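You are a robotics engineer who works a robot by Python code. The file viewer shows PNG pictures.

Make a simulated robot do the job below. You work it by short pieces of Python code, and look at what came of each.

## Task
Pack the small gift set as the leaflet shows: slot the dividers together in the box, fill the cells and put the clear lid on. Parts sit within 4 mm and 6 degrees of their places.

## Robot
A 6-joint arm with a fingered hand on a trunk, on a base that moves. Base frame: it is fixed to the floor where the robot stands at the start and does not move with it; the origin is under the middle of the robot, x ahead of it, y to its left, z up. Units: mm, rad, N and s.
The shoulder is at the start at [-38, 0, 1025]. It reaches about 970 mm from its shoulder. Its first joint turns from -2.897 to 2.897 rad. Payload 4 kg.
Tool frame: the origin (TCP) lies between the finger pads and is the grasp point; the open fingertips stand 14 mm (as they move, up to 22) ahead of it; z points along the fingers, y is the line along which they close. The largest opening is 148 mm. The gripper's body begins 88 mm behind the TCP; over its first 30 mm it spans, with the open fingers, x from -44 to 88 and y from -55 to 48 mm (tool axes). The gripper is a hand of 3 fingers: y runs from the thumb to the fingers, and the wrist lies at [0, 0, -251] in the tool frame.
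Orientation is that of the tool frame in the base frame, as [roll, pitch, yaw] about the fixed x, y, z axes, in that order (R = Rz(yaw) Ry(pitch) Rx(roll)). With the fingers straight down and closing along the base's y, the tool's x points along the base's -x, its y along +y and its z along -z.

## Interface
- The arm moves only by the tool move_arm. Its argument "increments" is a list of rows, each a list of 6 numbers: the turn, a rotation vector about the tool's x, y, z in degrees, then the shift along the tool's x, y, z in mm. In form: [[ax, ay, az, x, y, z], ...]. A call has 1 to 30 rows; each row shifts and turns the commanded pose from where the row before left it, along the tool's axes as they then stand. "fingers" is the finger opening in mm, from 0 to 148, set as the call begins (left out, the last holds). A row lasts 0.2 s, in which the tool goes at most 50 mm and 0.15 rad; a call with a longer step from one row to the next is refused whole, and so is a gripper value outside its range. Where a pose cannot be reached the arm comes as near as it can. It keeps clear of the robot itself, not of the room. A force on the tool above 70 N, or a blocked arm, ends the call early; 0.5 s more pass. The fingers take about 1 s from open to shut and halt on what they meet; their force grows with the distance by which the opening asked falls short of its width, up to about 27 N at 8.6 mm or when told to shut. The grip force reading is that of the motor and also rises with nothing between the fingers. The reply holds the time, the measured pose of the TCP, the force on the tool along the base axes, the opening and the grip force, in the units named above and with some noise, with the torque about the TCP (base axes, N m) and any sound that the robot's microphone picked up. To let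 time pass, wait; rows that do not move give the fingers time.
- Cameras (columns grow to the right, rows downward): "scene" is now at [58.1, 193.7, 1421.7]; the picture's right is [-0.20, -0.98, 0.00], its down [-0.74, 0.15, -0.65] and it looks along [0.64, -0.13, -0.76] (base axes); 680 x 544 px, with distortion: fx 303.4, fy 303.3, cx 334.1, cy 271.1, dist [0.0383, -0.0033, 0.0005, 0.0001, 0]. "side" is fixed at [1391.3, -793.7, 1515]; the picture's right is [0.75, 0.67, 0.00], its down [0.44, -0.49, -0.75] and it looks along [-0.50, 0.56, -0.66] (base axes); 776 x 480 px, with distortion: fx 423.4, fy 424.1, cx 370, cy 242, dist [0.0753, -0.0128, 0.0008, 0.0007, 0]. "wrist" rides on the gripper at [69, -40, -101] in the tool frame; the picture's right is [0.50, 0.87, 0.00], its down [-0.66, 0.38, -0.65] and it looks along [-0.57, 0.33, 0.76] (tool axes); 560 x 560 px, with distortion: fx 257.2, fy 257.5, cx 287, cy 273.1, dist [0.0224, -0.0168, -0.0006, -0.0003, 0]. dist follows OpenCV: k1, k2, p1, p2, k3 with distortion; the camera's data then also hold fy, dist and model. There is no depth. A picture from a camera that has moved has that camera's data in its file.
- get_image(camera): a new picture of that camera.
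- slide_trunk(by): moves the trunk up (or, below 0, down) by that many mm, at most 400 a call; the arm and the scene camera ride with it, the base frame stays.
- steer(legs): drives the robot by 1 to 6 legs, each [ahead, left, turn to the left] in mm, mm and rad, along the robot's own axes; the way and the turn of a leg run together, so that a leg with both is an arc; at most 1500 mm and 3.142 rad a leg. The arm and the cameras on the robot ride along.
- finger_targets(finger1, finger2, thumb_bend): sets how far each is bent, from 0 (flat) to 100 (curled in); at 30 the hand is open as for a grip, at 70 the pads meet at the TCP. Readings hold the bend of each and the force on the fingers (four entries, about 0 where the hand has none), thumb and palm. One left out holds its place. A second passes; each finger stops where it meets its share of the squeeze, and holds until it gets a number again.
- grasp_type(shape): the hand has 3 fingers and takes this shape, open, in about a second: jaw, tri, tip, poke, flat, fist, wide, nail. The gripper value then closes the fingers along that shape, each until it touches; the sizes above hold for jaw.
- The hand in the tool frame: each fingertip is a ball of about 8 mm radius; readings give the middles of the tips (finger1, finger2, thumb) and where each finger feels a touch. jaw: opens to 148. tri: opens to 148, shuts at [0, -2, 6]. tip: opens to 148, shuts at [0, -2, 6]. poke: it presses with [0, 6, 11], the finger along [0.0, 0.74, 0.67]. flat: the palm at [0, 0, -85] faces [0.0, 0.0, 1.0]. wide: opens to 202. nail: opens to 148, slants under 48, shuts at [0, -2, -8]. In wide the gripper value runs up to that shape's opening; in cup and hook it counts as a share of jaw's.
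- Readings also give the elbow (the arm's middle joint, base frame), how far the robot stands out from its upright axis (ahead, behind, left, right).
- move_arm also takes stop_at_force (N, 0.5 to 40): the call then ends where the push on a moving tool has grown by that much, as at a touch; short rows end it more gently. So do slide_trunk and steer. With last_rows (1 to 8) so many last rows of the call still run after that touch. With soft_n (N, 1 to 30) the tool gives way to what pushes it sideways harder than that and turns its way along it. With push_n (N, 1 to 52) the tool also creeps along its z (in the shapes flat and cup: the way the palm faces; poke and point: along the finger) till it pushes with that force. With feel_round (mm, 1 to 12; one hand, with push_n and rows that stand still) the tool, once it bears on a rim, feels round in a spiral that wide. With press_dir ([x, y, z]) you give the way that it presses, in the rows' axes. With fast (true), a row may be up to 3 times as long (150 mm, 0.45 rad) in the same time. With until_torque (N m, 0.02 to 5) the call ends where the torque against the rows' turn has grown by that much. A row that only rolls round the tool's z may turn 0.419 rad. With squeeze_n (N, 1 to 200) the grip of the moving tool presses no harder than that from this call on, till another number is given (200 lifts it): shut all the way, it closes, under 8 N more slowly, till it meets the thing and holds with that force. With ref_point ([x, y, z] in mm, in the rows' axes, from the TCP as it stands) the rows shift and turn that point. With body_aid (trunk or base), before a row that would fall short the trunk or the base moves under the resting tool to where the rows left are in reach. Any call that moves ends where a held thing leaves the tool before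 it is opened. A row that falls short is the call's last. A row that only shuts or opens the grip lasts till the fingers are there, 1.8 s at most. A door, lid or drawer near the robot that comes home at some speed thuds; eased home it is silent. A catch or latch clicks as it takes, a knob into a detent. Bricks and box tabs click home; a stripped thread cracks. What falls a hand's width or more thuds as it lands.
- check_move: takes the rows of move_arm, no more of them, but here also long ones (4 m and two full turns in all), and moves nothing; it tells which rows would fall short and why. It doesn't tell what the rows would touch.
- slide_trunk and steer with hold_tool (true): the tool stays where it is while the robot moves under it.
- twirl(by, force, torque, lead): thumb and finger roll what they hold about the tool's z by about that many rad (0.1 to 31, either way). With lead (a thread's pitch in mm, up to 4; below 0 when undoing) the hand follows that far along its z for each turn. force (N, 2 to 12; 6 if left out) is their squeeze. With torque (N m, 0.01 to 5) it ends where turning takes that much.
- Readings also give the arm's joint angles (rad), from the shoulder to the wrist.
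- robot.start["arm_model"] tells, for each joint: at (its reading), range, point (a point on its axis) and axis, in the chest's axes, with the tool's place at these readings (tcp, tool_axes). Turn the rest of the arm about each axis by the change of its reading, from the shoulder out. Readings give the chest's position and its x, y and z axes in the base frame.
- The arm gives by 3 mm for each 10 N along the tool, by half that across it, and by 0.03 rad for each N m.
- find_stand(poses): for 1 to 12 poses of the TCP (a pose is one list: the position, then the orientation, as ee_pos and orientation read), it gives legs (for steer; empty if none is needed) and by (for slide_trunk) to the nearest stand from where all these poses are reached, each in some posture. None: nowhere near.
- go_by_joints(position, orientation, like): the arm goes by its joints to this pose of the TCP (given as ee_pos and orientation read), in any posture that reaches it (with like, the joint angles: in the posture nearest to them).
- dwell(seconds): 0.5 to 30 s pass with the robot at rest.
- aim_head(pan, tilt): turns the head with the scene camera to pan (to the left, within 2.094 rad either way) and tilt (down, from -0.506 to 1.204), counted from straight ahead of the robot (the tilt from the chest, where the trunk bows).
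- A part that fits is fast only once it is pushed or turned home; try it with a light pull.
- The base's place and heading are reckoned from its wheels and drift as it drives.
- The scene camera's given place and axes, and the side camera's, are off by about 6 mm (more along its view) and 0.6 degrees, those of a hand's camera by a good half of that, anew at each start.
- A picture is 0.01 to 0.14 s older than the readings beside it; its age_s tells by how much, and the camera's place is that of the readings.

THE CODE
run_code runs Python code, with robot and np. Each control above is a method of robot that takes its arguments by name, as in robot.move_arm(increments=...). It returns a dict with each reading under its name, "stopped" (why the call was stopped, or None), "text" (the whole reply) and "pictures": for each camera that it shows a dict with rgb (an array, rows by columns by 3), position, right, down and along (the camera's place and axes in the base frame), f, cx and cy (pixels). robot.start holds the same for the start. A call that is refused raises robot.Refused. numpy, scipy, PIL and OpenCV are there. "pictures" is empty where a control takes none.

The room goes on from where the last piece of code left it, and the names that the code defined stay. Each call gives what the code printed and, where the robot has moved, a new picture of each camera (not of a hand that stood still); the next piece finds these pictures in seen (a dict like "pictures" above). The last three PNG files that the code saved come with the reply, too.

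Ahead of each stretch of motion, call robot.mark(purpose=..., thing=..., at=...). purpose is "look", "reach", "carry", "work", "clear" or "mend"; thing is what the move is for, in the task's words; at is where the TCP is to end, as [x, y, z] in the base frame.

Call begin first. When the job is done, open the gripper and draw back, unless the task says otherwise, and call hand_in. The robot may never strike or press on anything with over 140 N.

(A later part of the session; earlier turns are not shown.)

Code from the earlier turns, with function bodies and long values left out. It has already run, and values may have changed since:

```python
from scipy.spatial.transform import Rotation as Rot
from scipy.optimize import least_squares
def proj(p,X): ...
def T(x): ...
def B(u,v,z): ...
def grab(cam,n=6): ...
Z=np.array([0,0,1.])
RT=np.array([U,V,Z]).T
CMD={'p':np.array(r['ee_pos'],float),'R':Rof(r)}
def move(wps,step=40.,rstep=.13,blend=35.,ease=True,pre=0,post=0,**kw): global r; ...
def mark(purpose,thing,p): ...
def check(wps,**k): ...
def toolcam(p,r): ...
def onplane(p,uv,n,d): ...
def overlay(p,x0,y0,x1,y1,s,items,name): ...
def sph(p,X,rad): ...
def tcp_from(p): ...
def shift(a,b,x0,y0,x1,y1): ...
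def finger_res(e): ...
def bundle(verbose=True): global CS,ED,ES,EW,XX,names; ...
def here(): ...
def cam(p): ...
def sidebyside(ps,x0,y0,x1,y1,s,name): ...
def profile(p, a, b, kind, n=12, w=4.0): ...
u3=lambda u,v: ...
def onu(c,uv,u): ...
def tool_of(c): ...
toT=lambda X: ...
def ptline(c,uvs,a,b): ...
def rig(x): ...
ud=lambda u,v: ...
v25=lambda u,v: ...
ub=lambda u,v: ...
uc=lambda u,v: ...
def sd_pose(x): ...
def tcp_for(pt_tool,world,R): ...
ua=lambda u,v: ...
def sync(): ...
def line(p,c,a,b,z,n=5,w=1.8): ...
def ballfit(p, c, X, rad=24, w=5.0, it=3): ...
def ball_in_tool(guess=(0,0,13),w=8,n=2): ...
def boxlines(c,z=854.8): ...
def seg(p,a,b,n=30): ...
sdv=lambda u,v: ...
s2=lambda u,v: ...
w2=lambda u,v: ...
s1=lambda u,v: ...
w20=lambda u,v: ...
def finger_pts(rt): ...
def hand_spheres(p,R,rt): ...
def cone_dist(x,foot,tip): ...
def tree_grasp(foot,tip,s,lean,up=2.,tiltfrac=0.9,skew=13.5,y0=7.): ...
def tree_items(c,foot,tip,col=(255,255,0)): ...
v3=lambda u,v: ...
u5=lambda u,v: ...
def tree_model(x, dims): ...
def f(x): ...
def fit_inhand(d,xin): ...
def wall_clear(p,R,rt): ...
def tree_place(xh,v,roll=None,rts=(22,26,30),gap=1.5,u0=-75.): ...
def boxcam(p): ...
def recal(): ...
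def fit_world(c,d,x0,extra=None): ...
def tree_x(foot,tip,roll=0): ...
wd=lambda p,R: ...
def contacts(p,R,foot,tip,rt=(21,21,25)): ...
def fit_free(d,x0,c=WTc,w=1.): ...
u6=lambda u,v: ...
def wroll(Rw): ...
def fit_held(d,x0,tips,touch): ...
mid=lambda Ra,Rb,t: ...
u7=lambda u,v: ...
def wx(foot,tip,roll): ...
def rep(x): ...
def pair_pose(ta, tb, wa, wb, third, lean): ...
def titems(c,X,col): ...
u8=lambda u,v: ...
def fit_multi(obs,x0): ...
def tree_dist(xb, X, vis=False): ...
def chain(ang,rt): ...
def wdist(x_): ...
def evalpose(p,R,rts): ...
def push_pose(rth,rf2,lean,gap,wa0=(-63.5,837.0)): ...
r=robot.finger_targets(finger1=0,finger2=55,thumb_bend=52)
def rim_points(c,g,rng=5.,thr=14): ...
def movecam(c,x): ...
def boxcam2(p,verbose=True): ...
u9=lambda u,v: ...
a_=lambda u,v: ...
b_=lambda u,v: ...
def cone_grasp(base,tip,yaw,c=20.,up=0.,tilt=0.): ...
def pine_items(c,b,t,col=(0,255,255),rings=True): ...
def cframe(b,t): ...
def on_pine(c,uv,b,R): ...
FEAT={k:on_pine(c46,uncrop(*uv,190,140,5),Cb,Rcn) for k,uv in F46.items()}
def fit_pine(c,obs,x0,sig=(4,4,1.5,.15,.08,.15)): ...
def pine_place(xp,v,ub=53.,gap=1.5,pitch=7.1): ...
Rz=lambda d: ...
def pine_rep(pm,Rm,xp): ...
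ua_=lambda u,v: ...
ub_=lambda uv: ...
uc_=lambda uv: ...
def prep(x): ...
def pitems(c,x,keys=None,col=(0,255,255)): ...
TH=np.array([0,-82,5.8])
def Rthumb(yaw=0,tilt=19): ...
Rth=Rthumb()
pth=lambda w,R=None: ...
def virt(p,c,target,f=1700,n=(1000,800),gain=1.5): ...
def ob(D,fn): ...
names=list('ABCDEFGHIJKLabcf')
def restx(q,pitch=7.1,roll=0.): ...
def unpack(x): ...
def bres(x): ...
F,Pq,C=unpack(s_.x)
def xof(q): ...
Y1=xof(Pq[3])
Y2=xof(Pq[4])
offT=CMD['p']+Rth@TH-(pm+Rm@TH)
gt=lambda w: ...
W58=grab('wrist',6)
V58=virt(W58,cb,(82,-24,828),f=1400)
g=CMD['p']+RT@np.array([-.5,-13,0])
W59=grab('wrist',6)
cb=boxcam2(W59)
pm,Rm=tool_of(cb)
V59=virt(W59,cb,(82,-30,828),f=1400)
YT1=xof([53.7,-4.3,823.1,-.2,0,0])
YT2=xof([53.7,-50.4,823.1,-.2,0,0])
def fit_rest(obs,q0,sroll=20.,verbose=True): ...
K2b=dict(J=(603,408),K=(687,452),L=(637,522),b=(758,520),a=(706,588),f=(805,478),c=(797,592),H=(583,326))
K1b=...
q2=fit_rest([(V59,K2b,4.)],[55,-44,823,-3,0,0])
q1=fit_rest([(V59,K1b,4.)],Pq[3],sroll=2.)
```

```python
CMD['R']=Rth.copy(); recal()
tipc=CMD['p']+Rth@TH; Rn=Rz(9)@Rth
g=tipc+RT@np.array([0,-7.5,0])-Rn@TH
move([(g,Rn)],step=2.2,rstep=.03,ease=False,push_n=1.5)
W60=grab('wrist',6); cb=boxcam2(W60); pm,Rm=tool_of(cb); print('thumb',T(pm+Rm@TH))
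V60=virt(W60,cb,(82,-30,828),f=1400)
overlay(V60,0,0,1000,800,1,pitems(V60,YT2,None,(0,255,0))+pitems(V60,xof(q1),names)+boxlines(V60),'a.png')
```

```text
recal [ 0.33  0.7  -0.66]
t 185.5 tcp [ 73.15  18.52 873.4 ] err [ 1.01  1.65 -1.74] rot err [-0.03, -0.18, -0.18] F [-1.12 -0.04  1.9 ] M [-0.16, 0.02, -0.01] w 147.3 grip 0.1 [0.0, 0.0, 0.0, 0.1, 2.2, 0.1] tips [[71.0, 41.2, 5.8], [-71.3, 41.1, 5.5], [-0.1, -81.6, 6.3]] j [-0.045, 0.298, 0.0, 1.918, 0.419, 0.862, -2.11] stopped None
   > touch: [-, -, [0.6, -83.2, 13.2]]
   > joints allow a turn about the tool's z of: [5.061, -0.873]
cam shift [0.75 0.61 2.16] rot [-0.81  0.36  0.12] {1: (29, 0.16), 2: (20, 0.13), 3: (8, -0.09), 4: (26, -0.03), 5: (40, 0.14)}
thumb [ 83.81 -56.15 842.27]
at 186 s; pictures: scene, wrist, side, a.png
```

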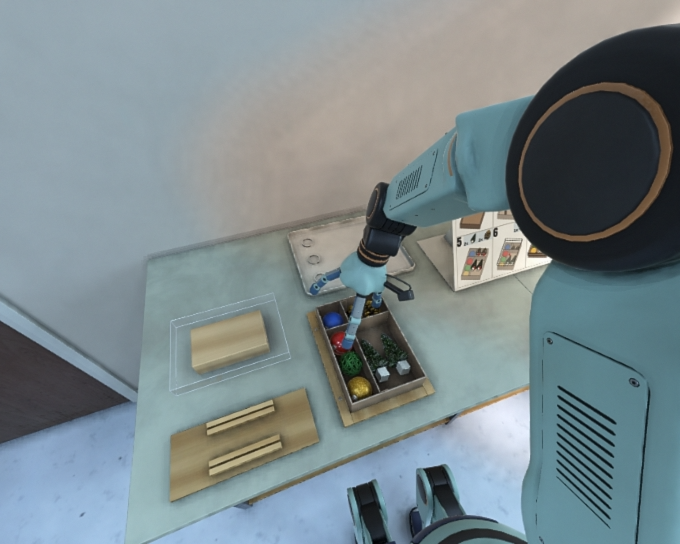

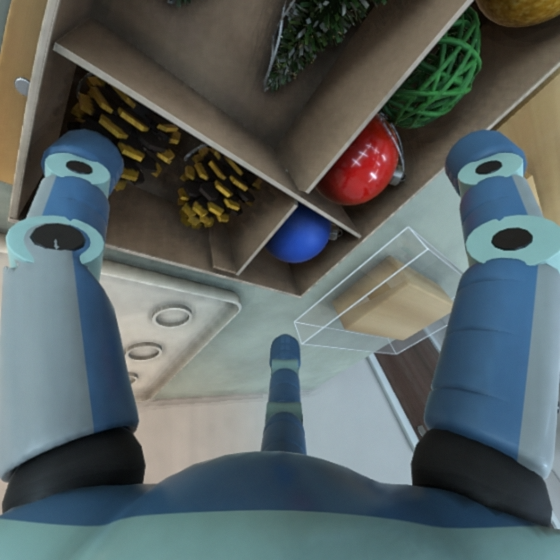

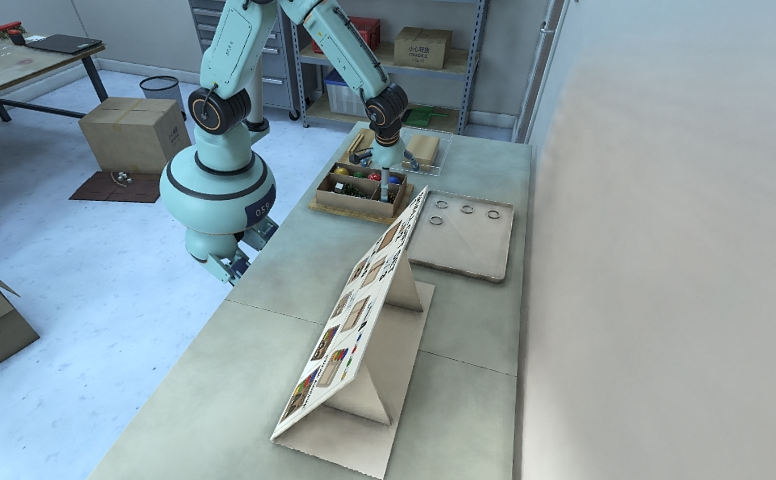

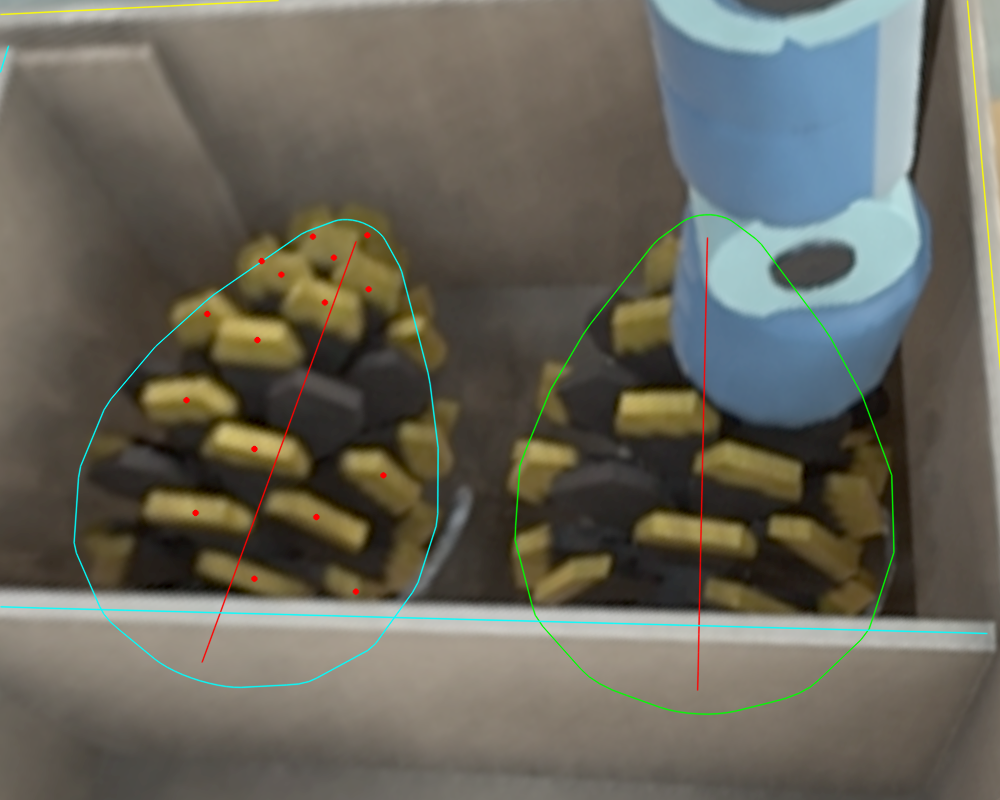

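```python
q2=fit_rest([(V60,dict(H=(646,324),J=(665,411),K=(750,470),L=(695,533),b=(814,545),f=(855,503)),4.)],[54,-48,823,-3,0,10])
CMD['R']=Rn.copy(); recal()
offT=CMD['p']+Rn@TH-(pm+Rm@TH); print(RT.T@offT)
offT=RT@np.array([0,-1.2,0.])
mark('mend','first pine cone',gt((97,-24,822)))
move([(CMD['p']+Z*9,Rn),(gt((92,-28,856)),Rth)],step=8,rstep=.06,blend=6,post=1)
W61=grab('wrist',6); cb=boxcam2(W61); pm,Rm=tool_of(cb); print('thumb',T(pm+Rm@TH))
V61=virt(W61,cb,(82,-30,828),f=1500)
overlay(V61,0,0,1000,800,1,pitems(V61,xof(q2),names)+pitems(V61,xof(q1),names)+boxlines(V61),'a.png')
```

```text
rms 0.6 base [ 53.23 -46.85 823.13] mid [ 80.78 -49.61 818.96] yaw -5.7 dpitch 1.5 roll 10.5
recal [-0.82 -0.92 -0.6 ]
[ 0.35 -0.96 -1.64]
t 187.8 tcp [ 91.65  49.2  888.6 ] err [-0.35  2.76  0.42] rot err [0.74, -0.0, -0.24] F [-0.29  0.8  -0.4 ] M [0.02, -0.02, -0.02] w 146.5 grip 0.1 [0.1, 0.0, 0.0, 0.1, 0.1, 0.0] tips [[71.0, 41.2, 5.8], [-71.3, 41.1, 5.5], [-0.1, -81.6, 6.3]] j [-0.106, 0.286, 0.0, 1.888, 0.438, 0.84, -1.904] stopped None
   > joints allow a turn about the tool's z of: [4.887, -1.047]
cam shift [0.1  0.9  0.51] rot [-0.29  0.11  0.11] {1: (25, 0.07), 2: (21, 0.06), 4: (16, -0.1), 5: (31, 0.02)}
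thumb [ 90.9  -27.18 855.35]
at 188 s; pictures: scene, wrist, side, a.png
```

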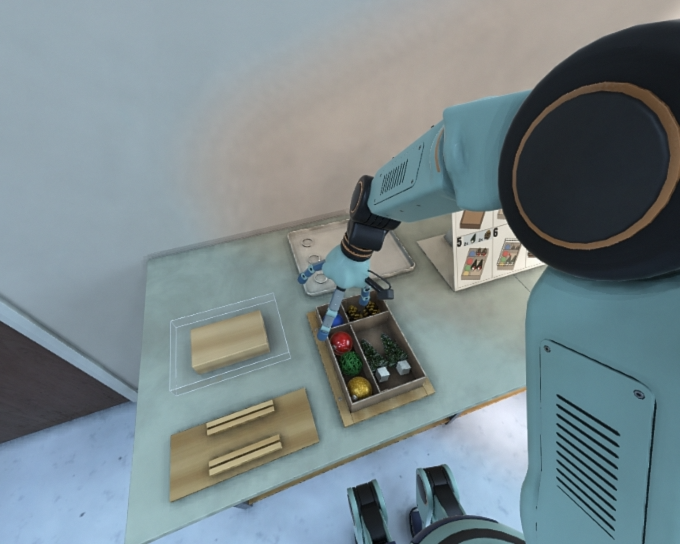

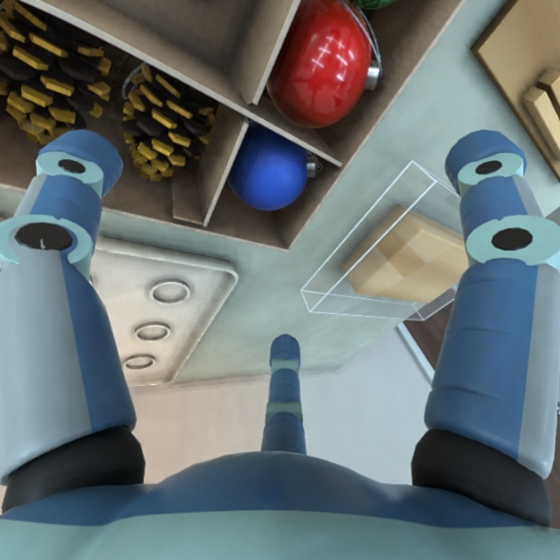

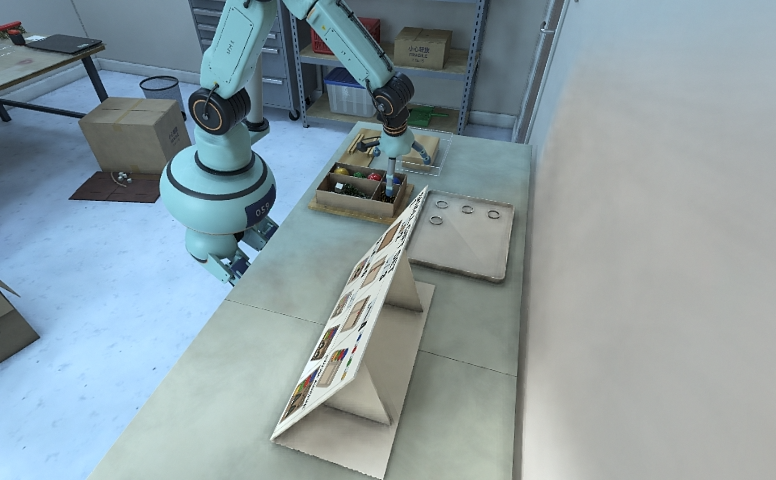

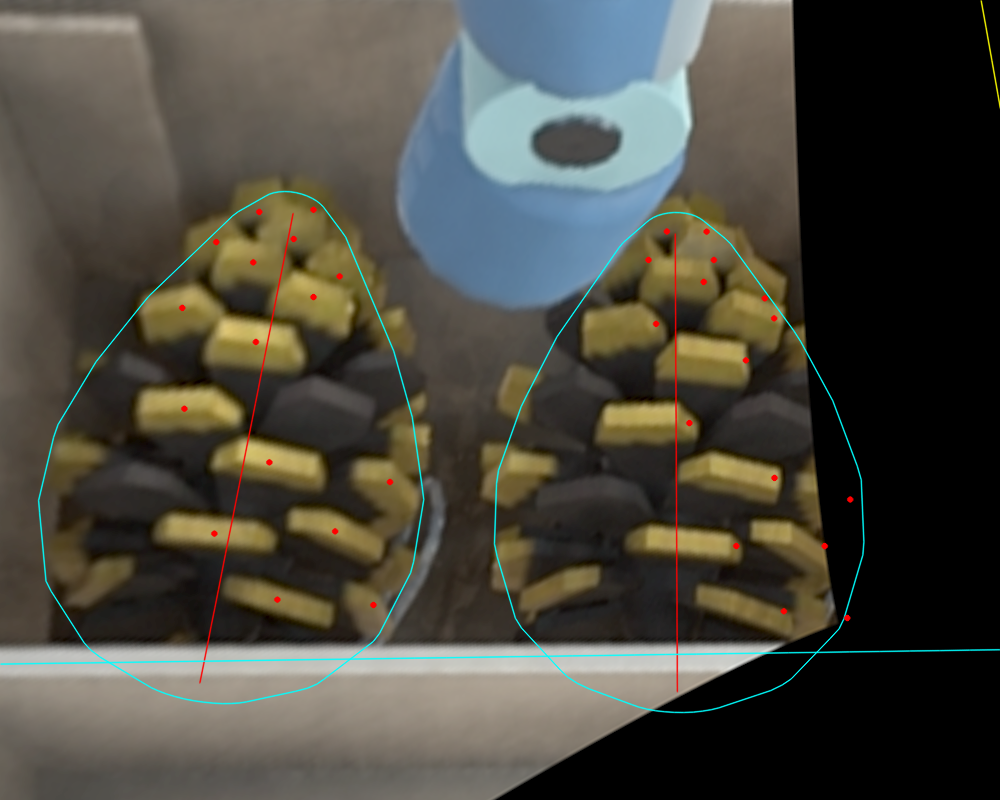

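```python
q2=fit_rest([(V61,dict(F=(680,275),G=(747,313),H=(621,327),I=(704,360),J=(646,423),K=(730,476),L=(683,543),b=(790,543),a=(742,610)),4.)],[54,-45,823,-6,0,3],sroll=3.)
q1=fit_rest([(V61,dict(F=(248,260),G=(315,297),H=(180,310),I=(254,341),J=(188,408),K=(270,462),L=(214,533),b=(335,533),a=(279,601),f=(385,483),c=(367,608)),4.)],[54.8,-.5,823,-7.7,0,3],sroll=3.)
overlay(V61,0,0,1000,800,1,pitems(V61,xof(q2),names)+pitems(V61,xof(q1),names)+boxlines(V61),'a.png')
HULL=np.array([(0,5),(3,10.5),(8,14.5),(15,16.5),(22,17),(27,16.3),(32,15),(38,12.8),(46,9),(52,6),(56,3)],float)
def hull_dist(w,q):
    b,R=restx(q[:4],7.1+q[4],q[5]); x=R.T@(B(*w)-b); ss=np.linspace(0,56,113); rr=np.interp(ss,HULL[:,0],HULL[:,1]); d=np.hypot(x[0]-ss,np.maximum(np.hypot(*x[1:])-rr,0)); i=d.argmin()
    return round(float(d[i]-8.5),1),round(float(ss[i]))
for w in [(98,-26,822),(96,-26,822),(98,-27,819),(63,-23,830),(63,-23,826),(66,-23,832),(72,-24,834)]: print(w,hull_dist(w,q1),hull_dist(w,q2))
```

```text
rms 0.44 base [ 53.31 -43.9  822.99] mid [ 80.75 -48.24 819.49] yaw -9.0 dpitch 0.1 roll 1.0
rms 0.48 base [ 54.82  -0.18 823.09] mid [ 82.37  -3.66 819.57] yaw -7.2 dpitch 0.1 roll 5.6
(98, -26, 822) (2.1, 42) (4.1, 37)
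(96, -26, 822) (1.4, 40) (3.1, 35)
(98, -27, 819) (2.7, 42) (3.0, 38)
(63, -23, 830) (-0.8, 12) (0.8, 8)
(63, -23, 826) (-1.9, 12) (-0.2, 8)
(66, -23, 832) (-0.9, 15) (1.4, 11)
(72, -24, 834) (0.0, 19) (1.0, 15)
at 188 s; pictures: a.png
```

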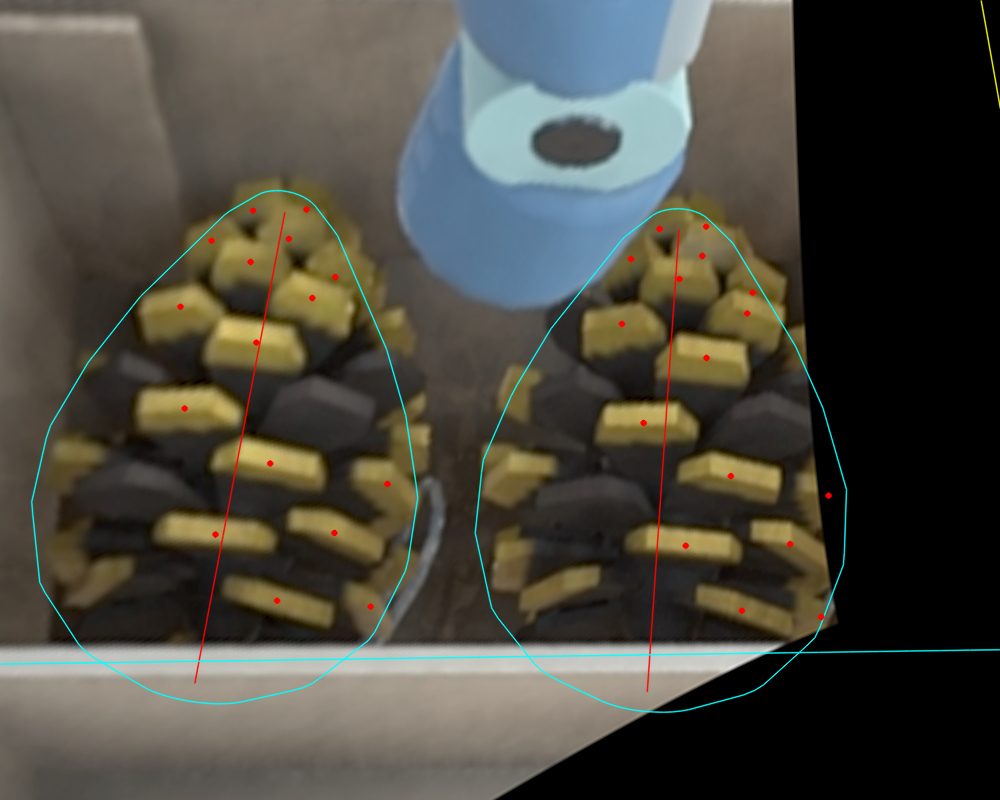

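```python
q2f=np.array([54.8,-50.0,823,-.5,0,2.])
def tangent_v(u,z,q,side):
    vs=q[1]+side*np.arange(8,34,.1); return vs[np.argmin([abs(hull_dist((u,v,z),q)[0]) for v in vs])]
print(tangent_v(64.5,826,q2f,1),tangent_v(64.5,826,q2,1),tangent_v(64.5,826,q1,-1),tangent_v(65,833,q2,1),tangent_v(65,833,q1,-1))
offT=CMD['p']+Rth@TH-(pm+Rm@TH); print(RT.T@offT)
mark('mend','second pine cone',gt((64.5,-27,826)))
move([(gt((68,-24,853)),Rth),(gt((65.3,-23.3,841)),Rth)],step=10,blend=6,post=1)
W62=grab('wrist',4); cb=boxcam2(W62); pm,Rm=tool_of(cb); w=T(pm+Rm@TH); print('thumb',w,hull_dist(w,q1),hull_dist(w,q2))
```

```text
-26.800000000000054 -22.59968577752425 -25.783725458111178 -25.199685777524245 -23.183725458111187
[ 1.1  -2.02  0.65]
t 189.1 tcp [ 65.68  49.69 874.5 ] err [-0.72 -0.64  0.67] rot err [0.74, -0.0, -0.24] F [ 0.43 -0.75  0.3 ] M [0.0, 0.0, 0.01] w 146.5 grip 0.0 [0.0, 0.1, 0.0, 0.1, 0.1, 0.1] tips [[71.0, 41.2, 5.8], [-71.3, 41.1, 5.5], [-0.1, -81.6, 6.3]] j [-0.11, 0.258, 0.0, 1.99, 0.469, 0.771, -1.946] stopped None
   > joints allow a turn about the tool's z of: [4.887, -1.047]
cam shift [-0.94  0.66  1.3 ] rot [-0.93  0.1   0.06] {1: (26, 0.1), 2: (18, 0.05), 4: (21, -0.05), 5: (34, 0.01)}
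thumb [ 64.88 -24.7  842.87] (7.0, 14) (6.4, 10)
at 189 s; pictures: scene, wrist, side
```

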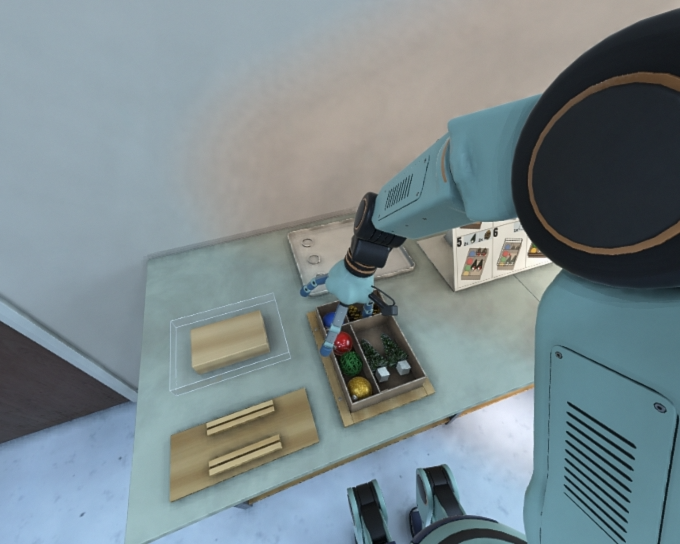

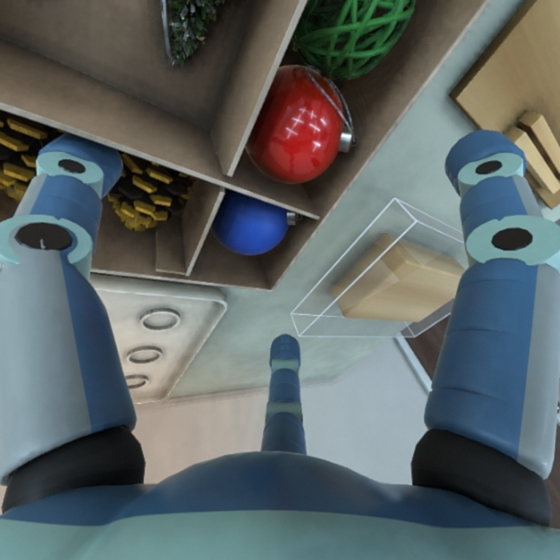

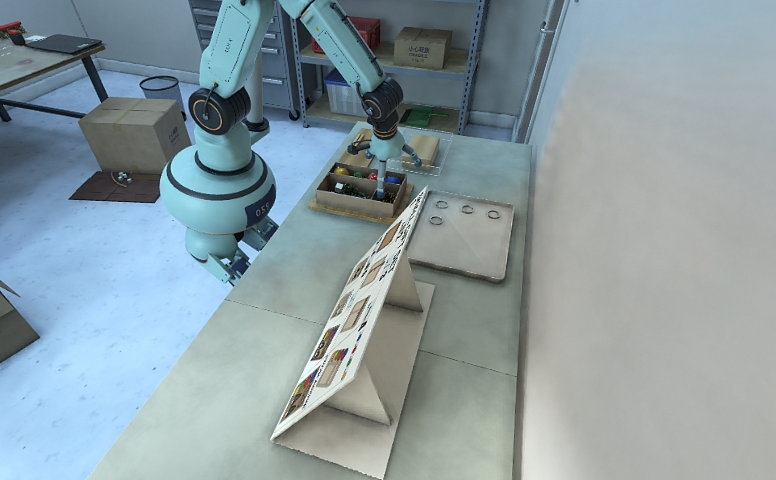

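```python
offT=CMD['p']+Rth@TH-(pm+Rm@TH); offT=offT*.7+.3*RT@np.array([.5,-1.3,-.3]); print(RT.T@offT)
move([(gt((64.8,-24.4,833)),Rth),(gt((64.2,-27.2,826)),Rth)],step=2.5,blend=2,ease=False,post=1,stop_at_force=3)
if r['stopped']: CMD['R']=Rth.copy(); recal()
mark('mend','first pine cone',gt((97,-22,821)))
move([(gt((64.6,-25.5,836)),Rth),(gt((68,-26,848)),Rth),(gt((92,-27,847)),Rth),(gt((97,-27.5,838)),Rth)],step=9,blend=6,post=1)
W63=grab('wrist',6); cb=boxcam2(W63); pm,Rm=tool_of(cb); print('thumb',T(pm+Rm@TH))
V63=virt(W63,cb,(82,-30,828),f=1300)
overlay(V63,0,0,1000,800,1,pitems(V63,xof(q2f),names)+pitems(V63,xof(q1),names)+boxlines(V63),'a.png')
```

```text
[ 1.21 -0.82 -0.94]
t 191.2 tcp [ 65.14  47.08 857.7 ] err [-0.27 -0.55  0.46] rot err [0.74, -0.0, -0.24] F [-0.15  0.4   0.4 ] M [-0.0, -0.01, 0.01] w 146.9 grip 0.0 [0.0, 0.0, 0.0, 0.0, 0.1, 0.0] tips [[71.0, 41.2, 5.8], [-71.3, 41.1, 5.5], [-0.1, -81.6, 6.3]] j [-0.103, 0.29, 0.0, 2.002, 0.492, 0.737, -1.983] stopped None
   > joints allow a turn about the tool's z of: [4.887, -1.047]
t 193.2 tcp [ 98.75  48.14 869.5 ] err [0.54 0.82 0.26] rot err [0.74, -0.0, -0.24] F [-0.37  0.39 -0.3 ] M [0.0, 0.05, -0.02] w 146.9 grip 0.0 [0.0, 0.1, 0.0, 0.1, 0.1, 0.0] tips [[71.0, 41.2, 5.8], [-71.3, 41.1, 5.5], [-0.1, -81.6, 6.3]] j [-0.106, 0.332, 0.0, 1.874, 0.452, 0.812, -1.923] stopped None
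   > joints allow a turn about the tool's z of: [4.887, -1.047]
cam shift [-1.05  0.23  0.66] rot [-0.14  0.06  0.03] {1: (25, 0.12), 2: (14, 0.18), 4: (15, -0.08), 5: (28, 0.1)}
thumb [ 98.32 -26.83 836.68]
at 193 s; pictures: scene, wrist, side, a.png
```

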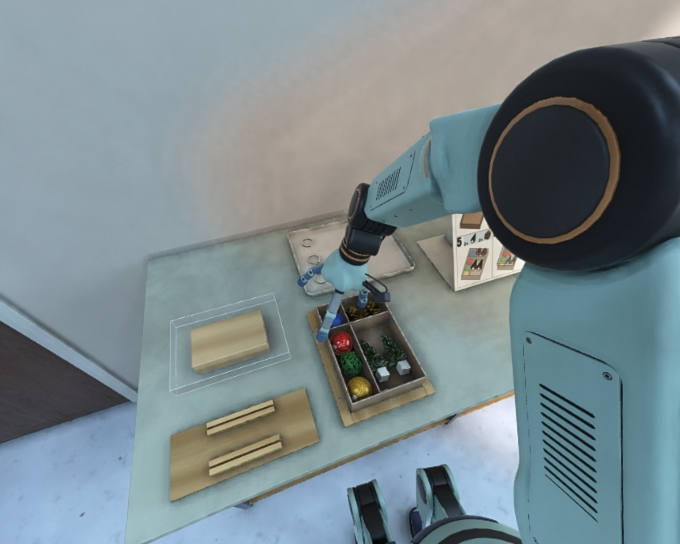

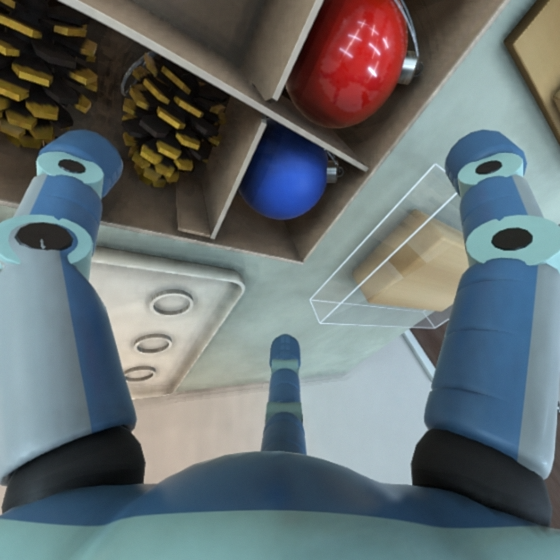

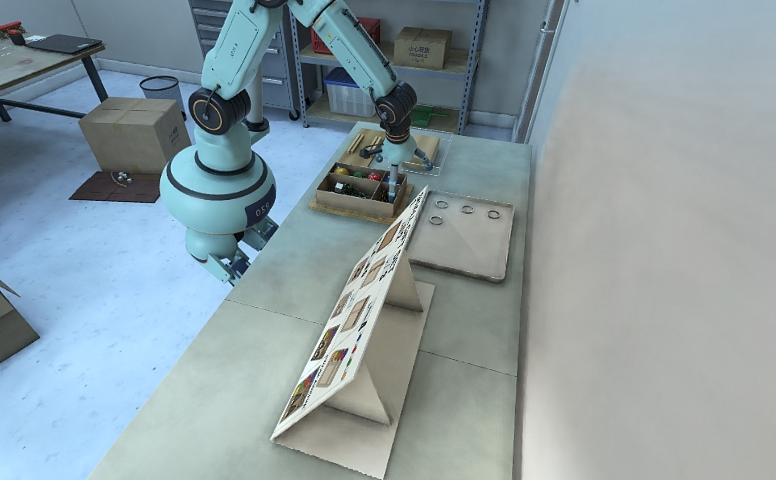

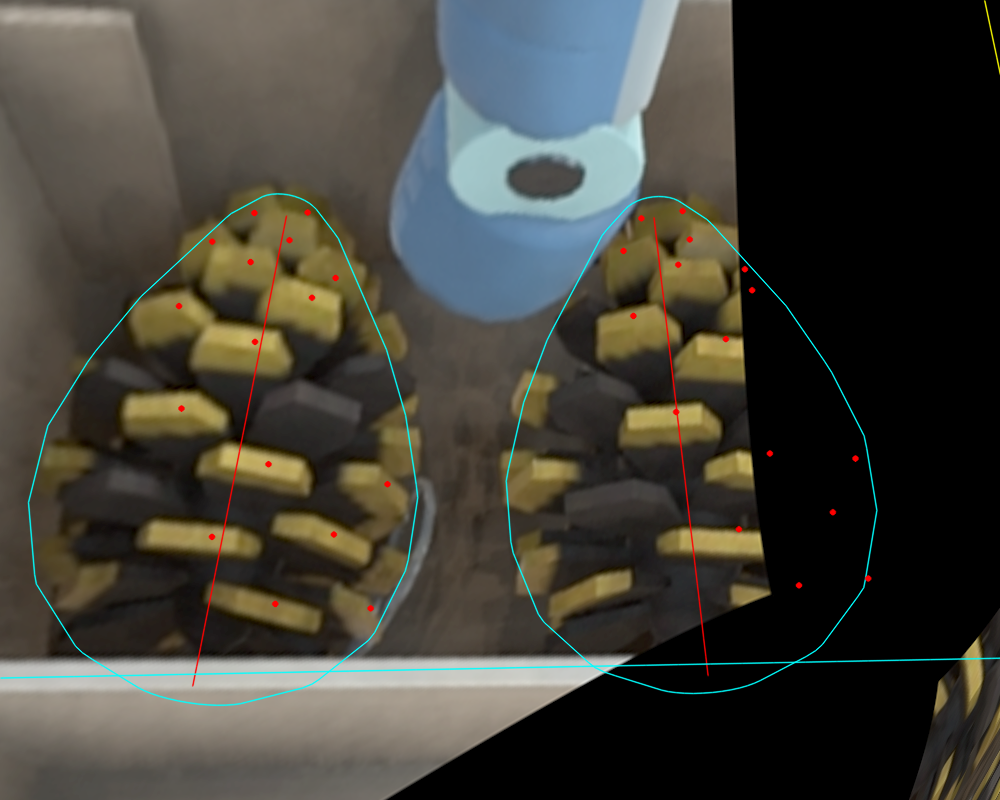

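```python
q2=fit_rest([(V63,dict(F=(688,281),H=(638,332),J=(669,423),I=(726,357),L=(719,543),K=(763,472)),5.)],[54,-47,823,-4,0,3],sroll=2.)
q1=fit_rest([(V63,dict(F=(242,267),G=(300,306),H=(170,314),I=(241,348),J=(175,412),K=(255,469),L=(199,539),b=(321,539),a=(263,606),f=(373,489)),4.)],[54.8,-.5,823,-7.7,0,3],sroll=2.)
q1f=np.array([53.7,-3.6,823,0,0,3.])
print([ (z,round(tangent_v(97,z,q1,-1),1),round(tangent_v(97,z,q1f,-1),1),round(tangent_v(97,z,q2,1),1)) for z in (826,822,819)])
```

```text
rms 0.43 base [ 53.2  -47.14 822.99] mid [ 80.77 -49.96 819.04] yaw -5.8 dpitch 1.0 roll 2.4
rms 0.5 base [ 54.37   0.76 822.74] mid [ 81.84  -2.9  818.74] yaw -7.6 dpitch 1.1 roll 4.2
[(826, np.float64(-21.6), np.float64(-21.8), np.float64(-32.9)), (822, np.float64(-23.0), np.float64(-22.9), np.float64(-31.6)), (819, np.float64(-23.5), np.float64(-23.2), np.float64(-31.3))]
at 193 s; pictures: none, as the robot has not moved
```

```python
o_=CMD['p']+Rth@TH-(pm+Rm@TH); print(RT.T@o_); offT=.6*o_+.4*offT
move([(gt((95.5,-26.5,822)),Rth),(gt((98.3,-20.2,821)),Rth)],step=3,blend=2,ease=False,post=1,stop_at_force=3)
if r['stopped']: CMD['R']=Rth.copy(); recal()
W64=grab('wrist',6); cb=boxcam2(W64); pm,Rm=tool_of(cb); print('thumb',T(pm+Rm@TH))
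V64=virt(W64,cb,(82,-20,828),f=1200)
overlay(V64,0,0,1000,800,1,pitems(V64,xof(q2),names)+pitems(V64,xof(q1f),names)+boxlines(V64),'a.png')
```

```text
[-0.11 -1.49  0.38]
t 195.2 tcp [ 98.    53.21 854.8 ] err [-0.72 -1.01  1.77] rot err [0.74, -0.0, -0.24] F [-0.63  0.07 -1.2 ] M [-0.01, 0.02, 0.01] w 146.9 grip 0.0 [0.1, 0.0, 0.0, 0.0, 0.2, 0.0] tips [[71.0, 41.2, 5.8], [-71.3, 41.1, 5.5], [-0.1, -81.6, 6.3]] j [-0.117, 0.358, 0.0, 1.887, 0.468, 0.773, -1.936] stopped None
   > joints allow a turn about the tool's z of: [4.887, -1.047]
cam shift [-0.12 -1.43  0.42] rot [-0.34  0.24  0.23] {1: (25, -0.02), 2: (13, 0.04), 4: (15, -0.02), 5: (28, -0.01)}
thumb [ 97.24 -21.94 821.89]
at 196 s; pictures: scene, wrist, side, a.png
```

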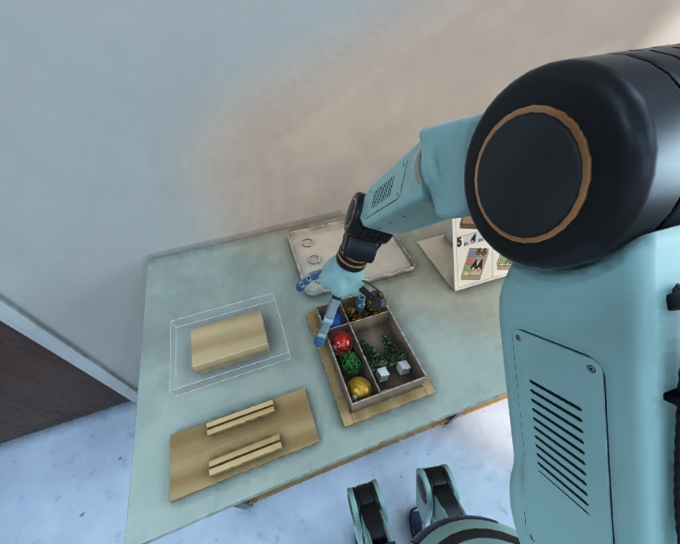

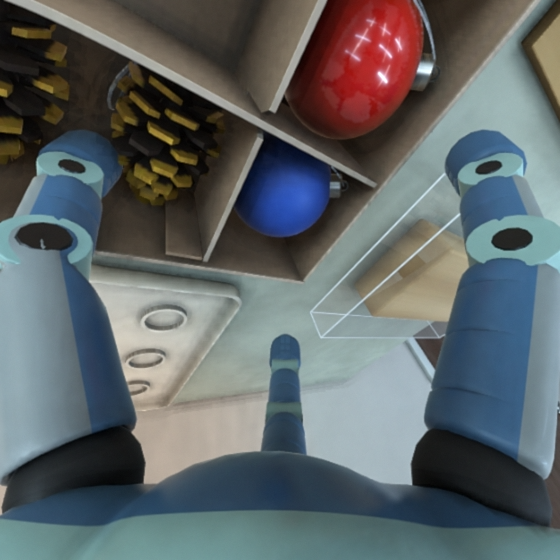

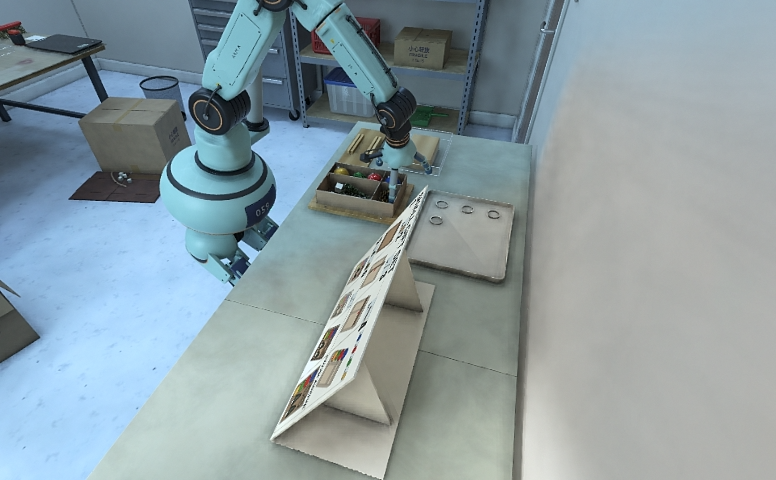

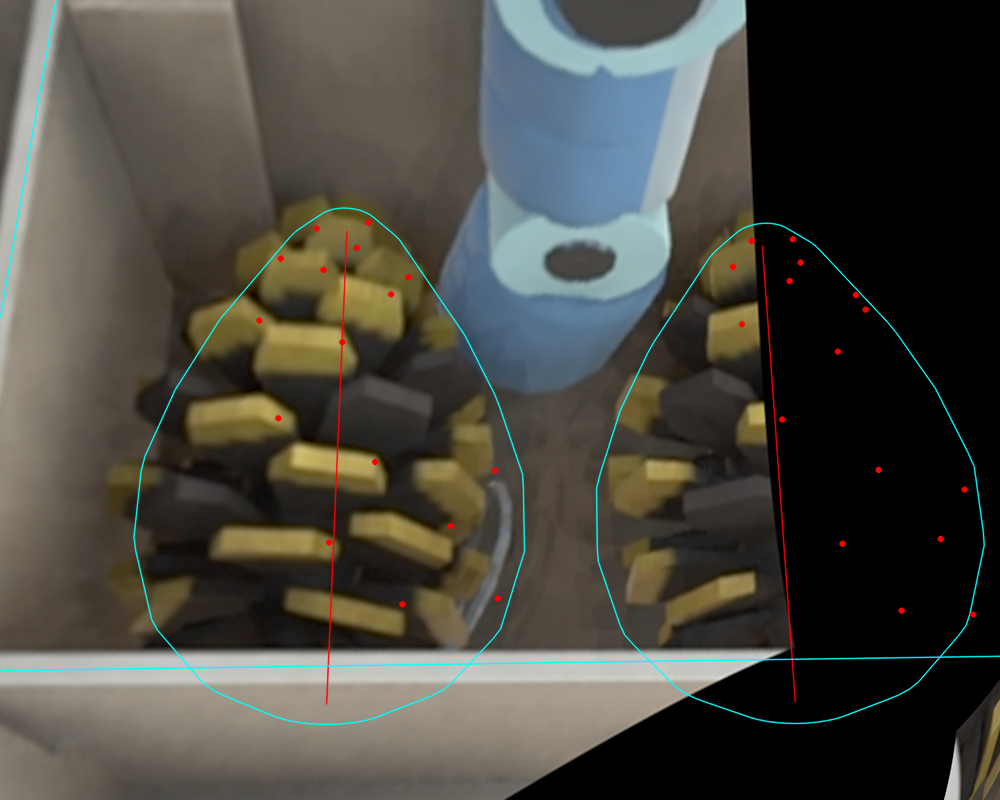

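```python
q1=fit_rest([(V64,dict(F=(297,272),G=(362,302),H=(228,326),I=(305,348),J=(240,418),K=(330,468),L=(274,543),b=(402,539),a=(345,611),f=(452,487),c=(440,617)),4.)],[54.8,-.5,823,-4,0,0],sroll=8.)
overlay(V64,0,0,1000,800,1,pitems(V64,xof(q1),names)+boxlines(V64),'a.png')
print(hull_dist(T(pm+Rm@TH),q1))
```

```text
rms 0.53 base [ 53.42   2.04 822.98] mid [ 81.09   0.21 819.13] yaw -3.8 dpitch 0.8 roll 4.6
(2.5, 40)
at 196 s; pictures: a.png
```

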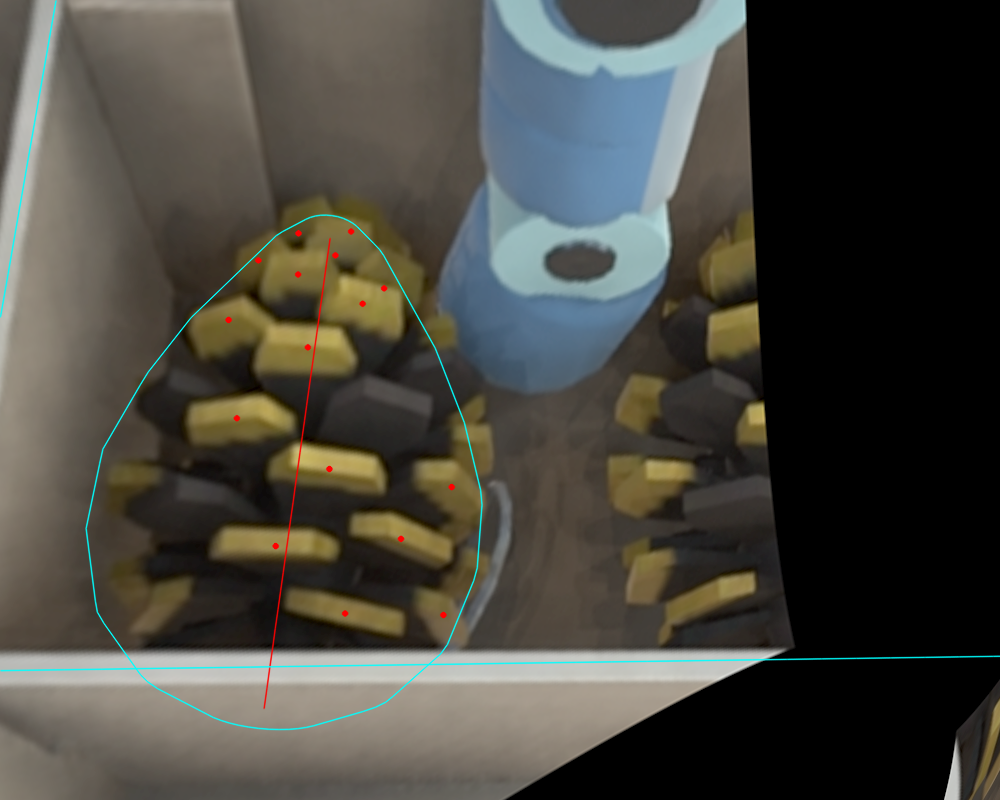

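```python
mark('mend','second pine cone',gt((65,-30,826)))
move([(gt((97.5,-24.5,828)),Rth),(gt((97,-27,845)),Rth),(gt((94,-34,858)),Rth)],step=10,blend=4,post=1)
W65=grab('wrist',8); cb=boxcam2(W65); pm,Rm=tool_of(cb); print('thumb',T(pm+Rm@TH))
V65=virt(W65,cb,(82,-28,828),f=1500)
overlay(V65,0,0,1000,800,1,pitems(V65,xof(q2),names)+pitems(V65,xof(q1),names)+boxlines(V65),'a.png')
```

```text
t 197.1 tcp [ 94.21  39.22 892.5 ] err [-0.21 -1.2   2.47] rot err [0.74, -0.0, -0.24] F [0.71 0.11 0.8 ] M [-0.01, -0.04, 0.02] w 146.9 grip 0.1 [0.0, 0.0, 0.0, 0.0, 0.1, 0.0] tips [[71.0, 41.2, 5.8], [-71.3, 41.1, 5.5], [-0.1, -81.6, 6.3]] j [-0.089, 0.286, 0.0, 1.876, 0.436, 0.857, -1.916] stopped None
   > joints allow a turn about the tool's z of: [4.887, -1.047]
cam shift [-0.8  -1.79  0.4 ] rot [-0.08  0.4   0.19] {1: (23, -0.01), 2: (22, 0.03), 4: (17, 0.11), 5: (32, -0.03)}
thumb [ 93.35 -35.68 858.23]
at 197 s; pictures: scene, wrist, side, a.png
```

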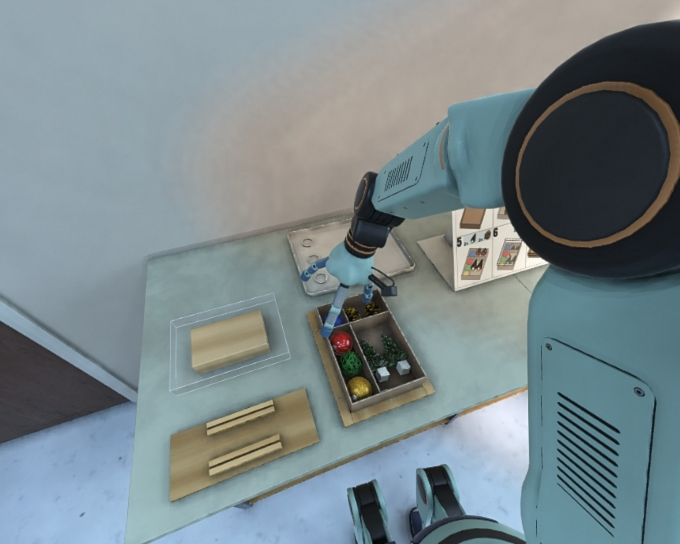

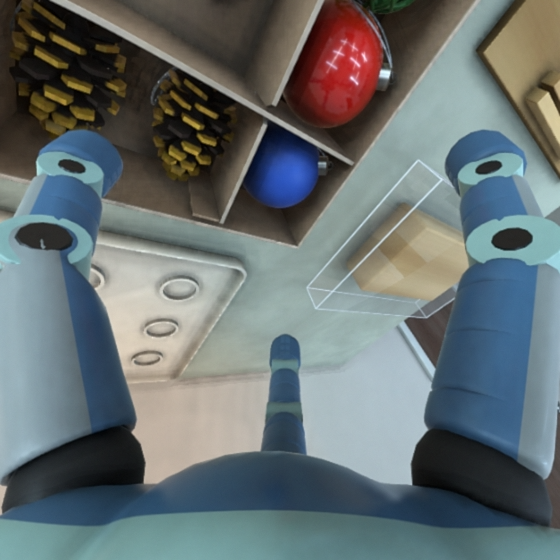

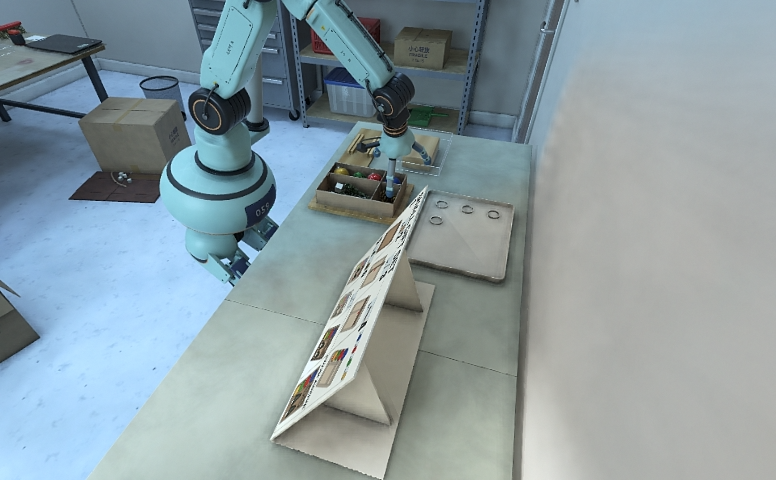

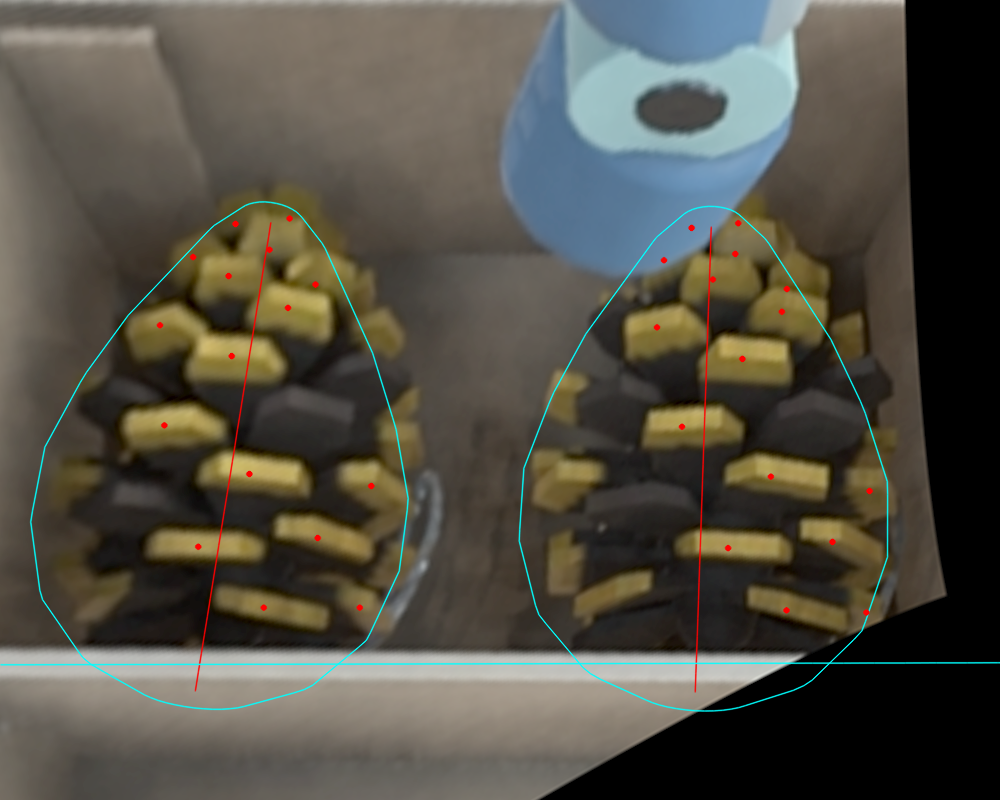

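```python
M1=dict(C=(272,240),F=(231,276),G=(290,309),H=(166,328),I=(236,358),J=(173,425),K=(255,474),L=(205,545),b=(324,537),a=(271,608),f=(373,485),c=(365,610))
M2=dict(C=(745,245),F=(722,281),G=(789,313),H=(664,329),I=(746,360),J=(692,426),K=(778,476),L=(734,547),b=(841,541),a=(797,608),f=(874,490))
for sr in (.3,8.):
    q1=fit_rest([(V65,M1,4.)],[54,0,823,-4,0,0],sroll=sr); q2=fit_rest([(V65,M2,4.)],[54,-47,823,-5,0,0],sroll=sr)
q1=fit_rest([(V65,M1,4.)],[54,0,823,-4,0,0],sroll=.3,verbose=False); q2=fit_rest([(V65,M2,4.)],[54,-47,823,-5,0,0],sroll=.3,verbose=False)
overlay(V65,0,0,1000,800,1,pitems(V65,xof(q2),names)+pitems(V65,xof(q1),names)+boxlines(V65),'a.png')
overlay(V65,0,0,1000,800,1,pitems(V65,YT2,None,(0,255,0))+pitems(V65,YT1,None,(0,255,0))+boxlines(V65),'b.png')
```

```text
rms 0.82 base [ 53.24   0.47 822.9 ] mid [ 80.96  -1.43 819.44] yaw -3.9 dpitch -0.0 roll 0.1
rms 0.62 base [ 53.18 -48.37 822.84] mid [ 80.77 -51.3  819.1 ] yaw -6.1 dpitch 0.6 roll 0.0
rms 0.57 base [ 53.41   1.48 822.89] mid [ 81.13  -0.15 819.29] yaw -3.4 dpitch 0.3 roll 5.3
rms 0.58 base [ 53.23 -48.14 822.83] mid [ 80.83 -51.03 819.09] yaw -6.0 dpitch 0.6 roll 1.3
at 197 s; pictures: a.png, b.png
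```

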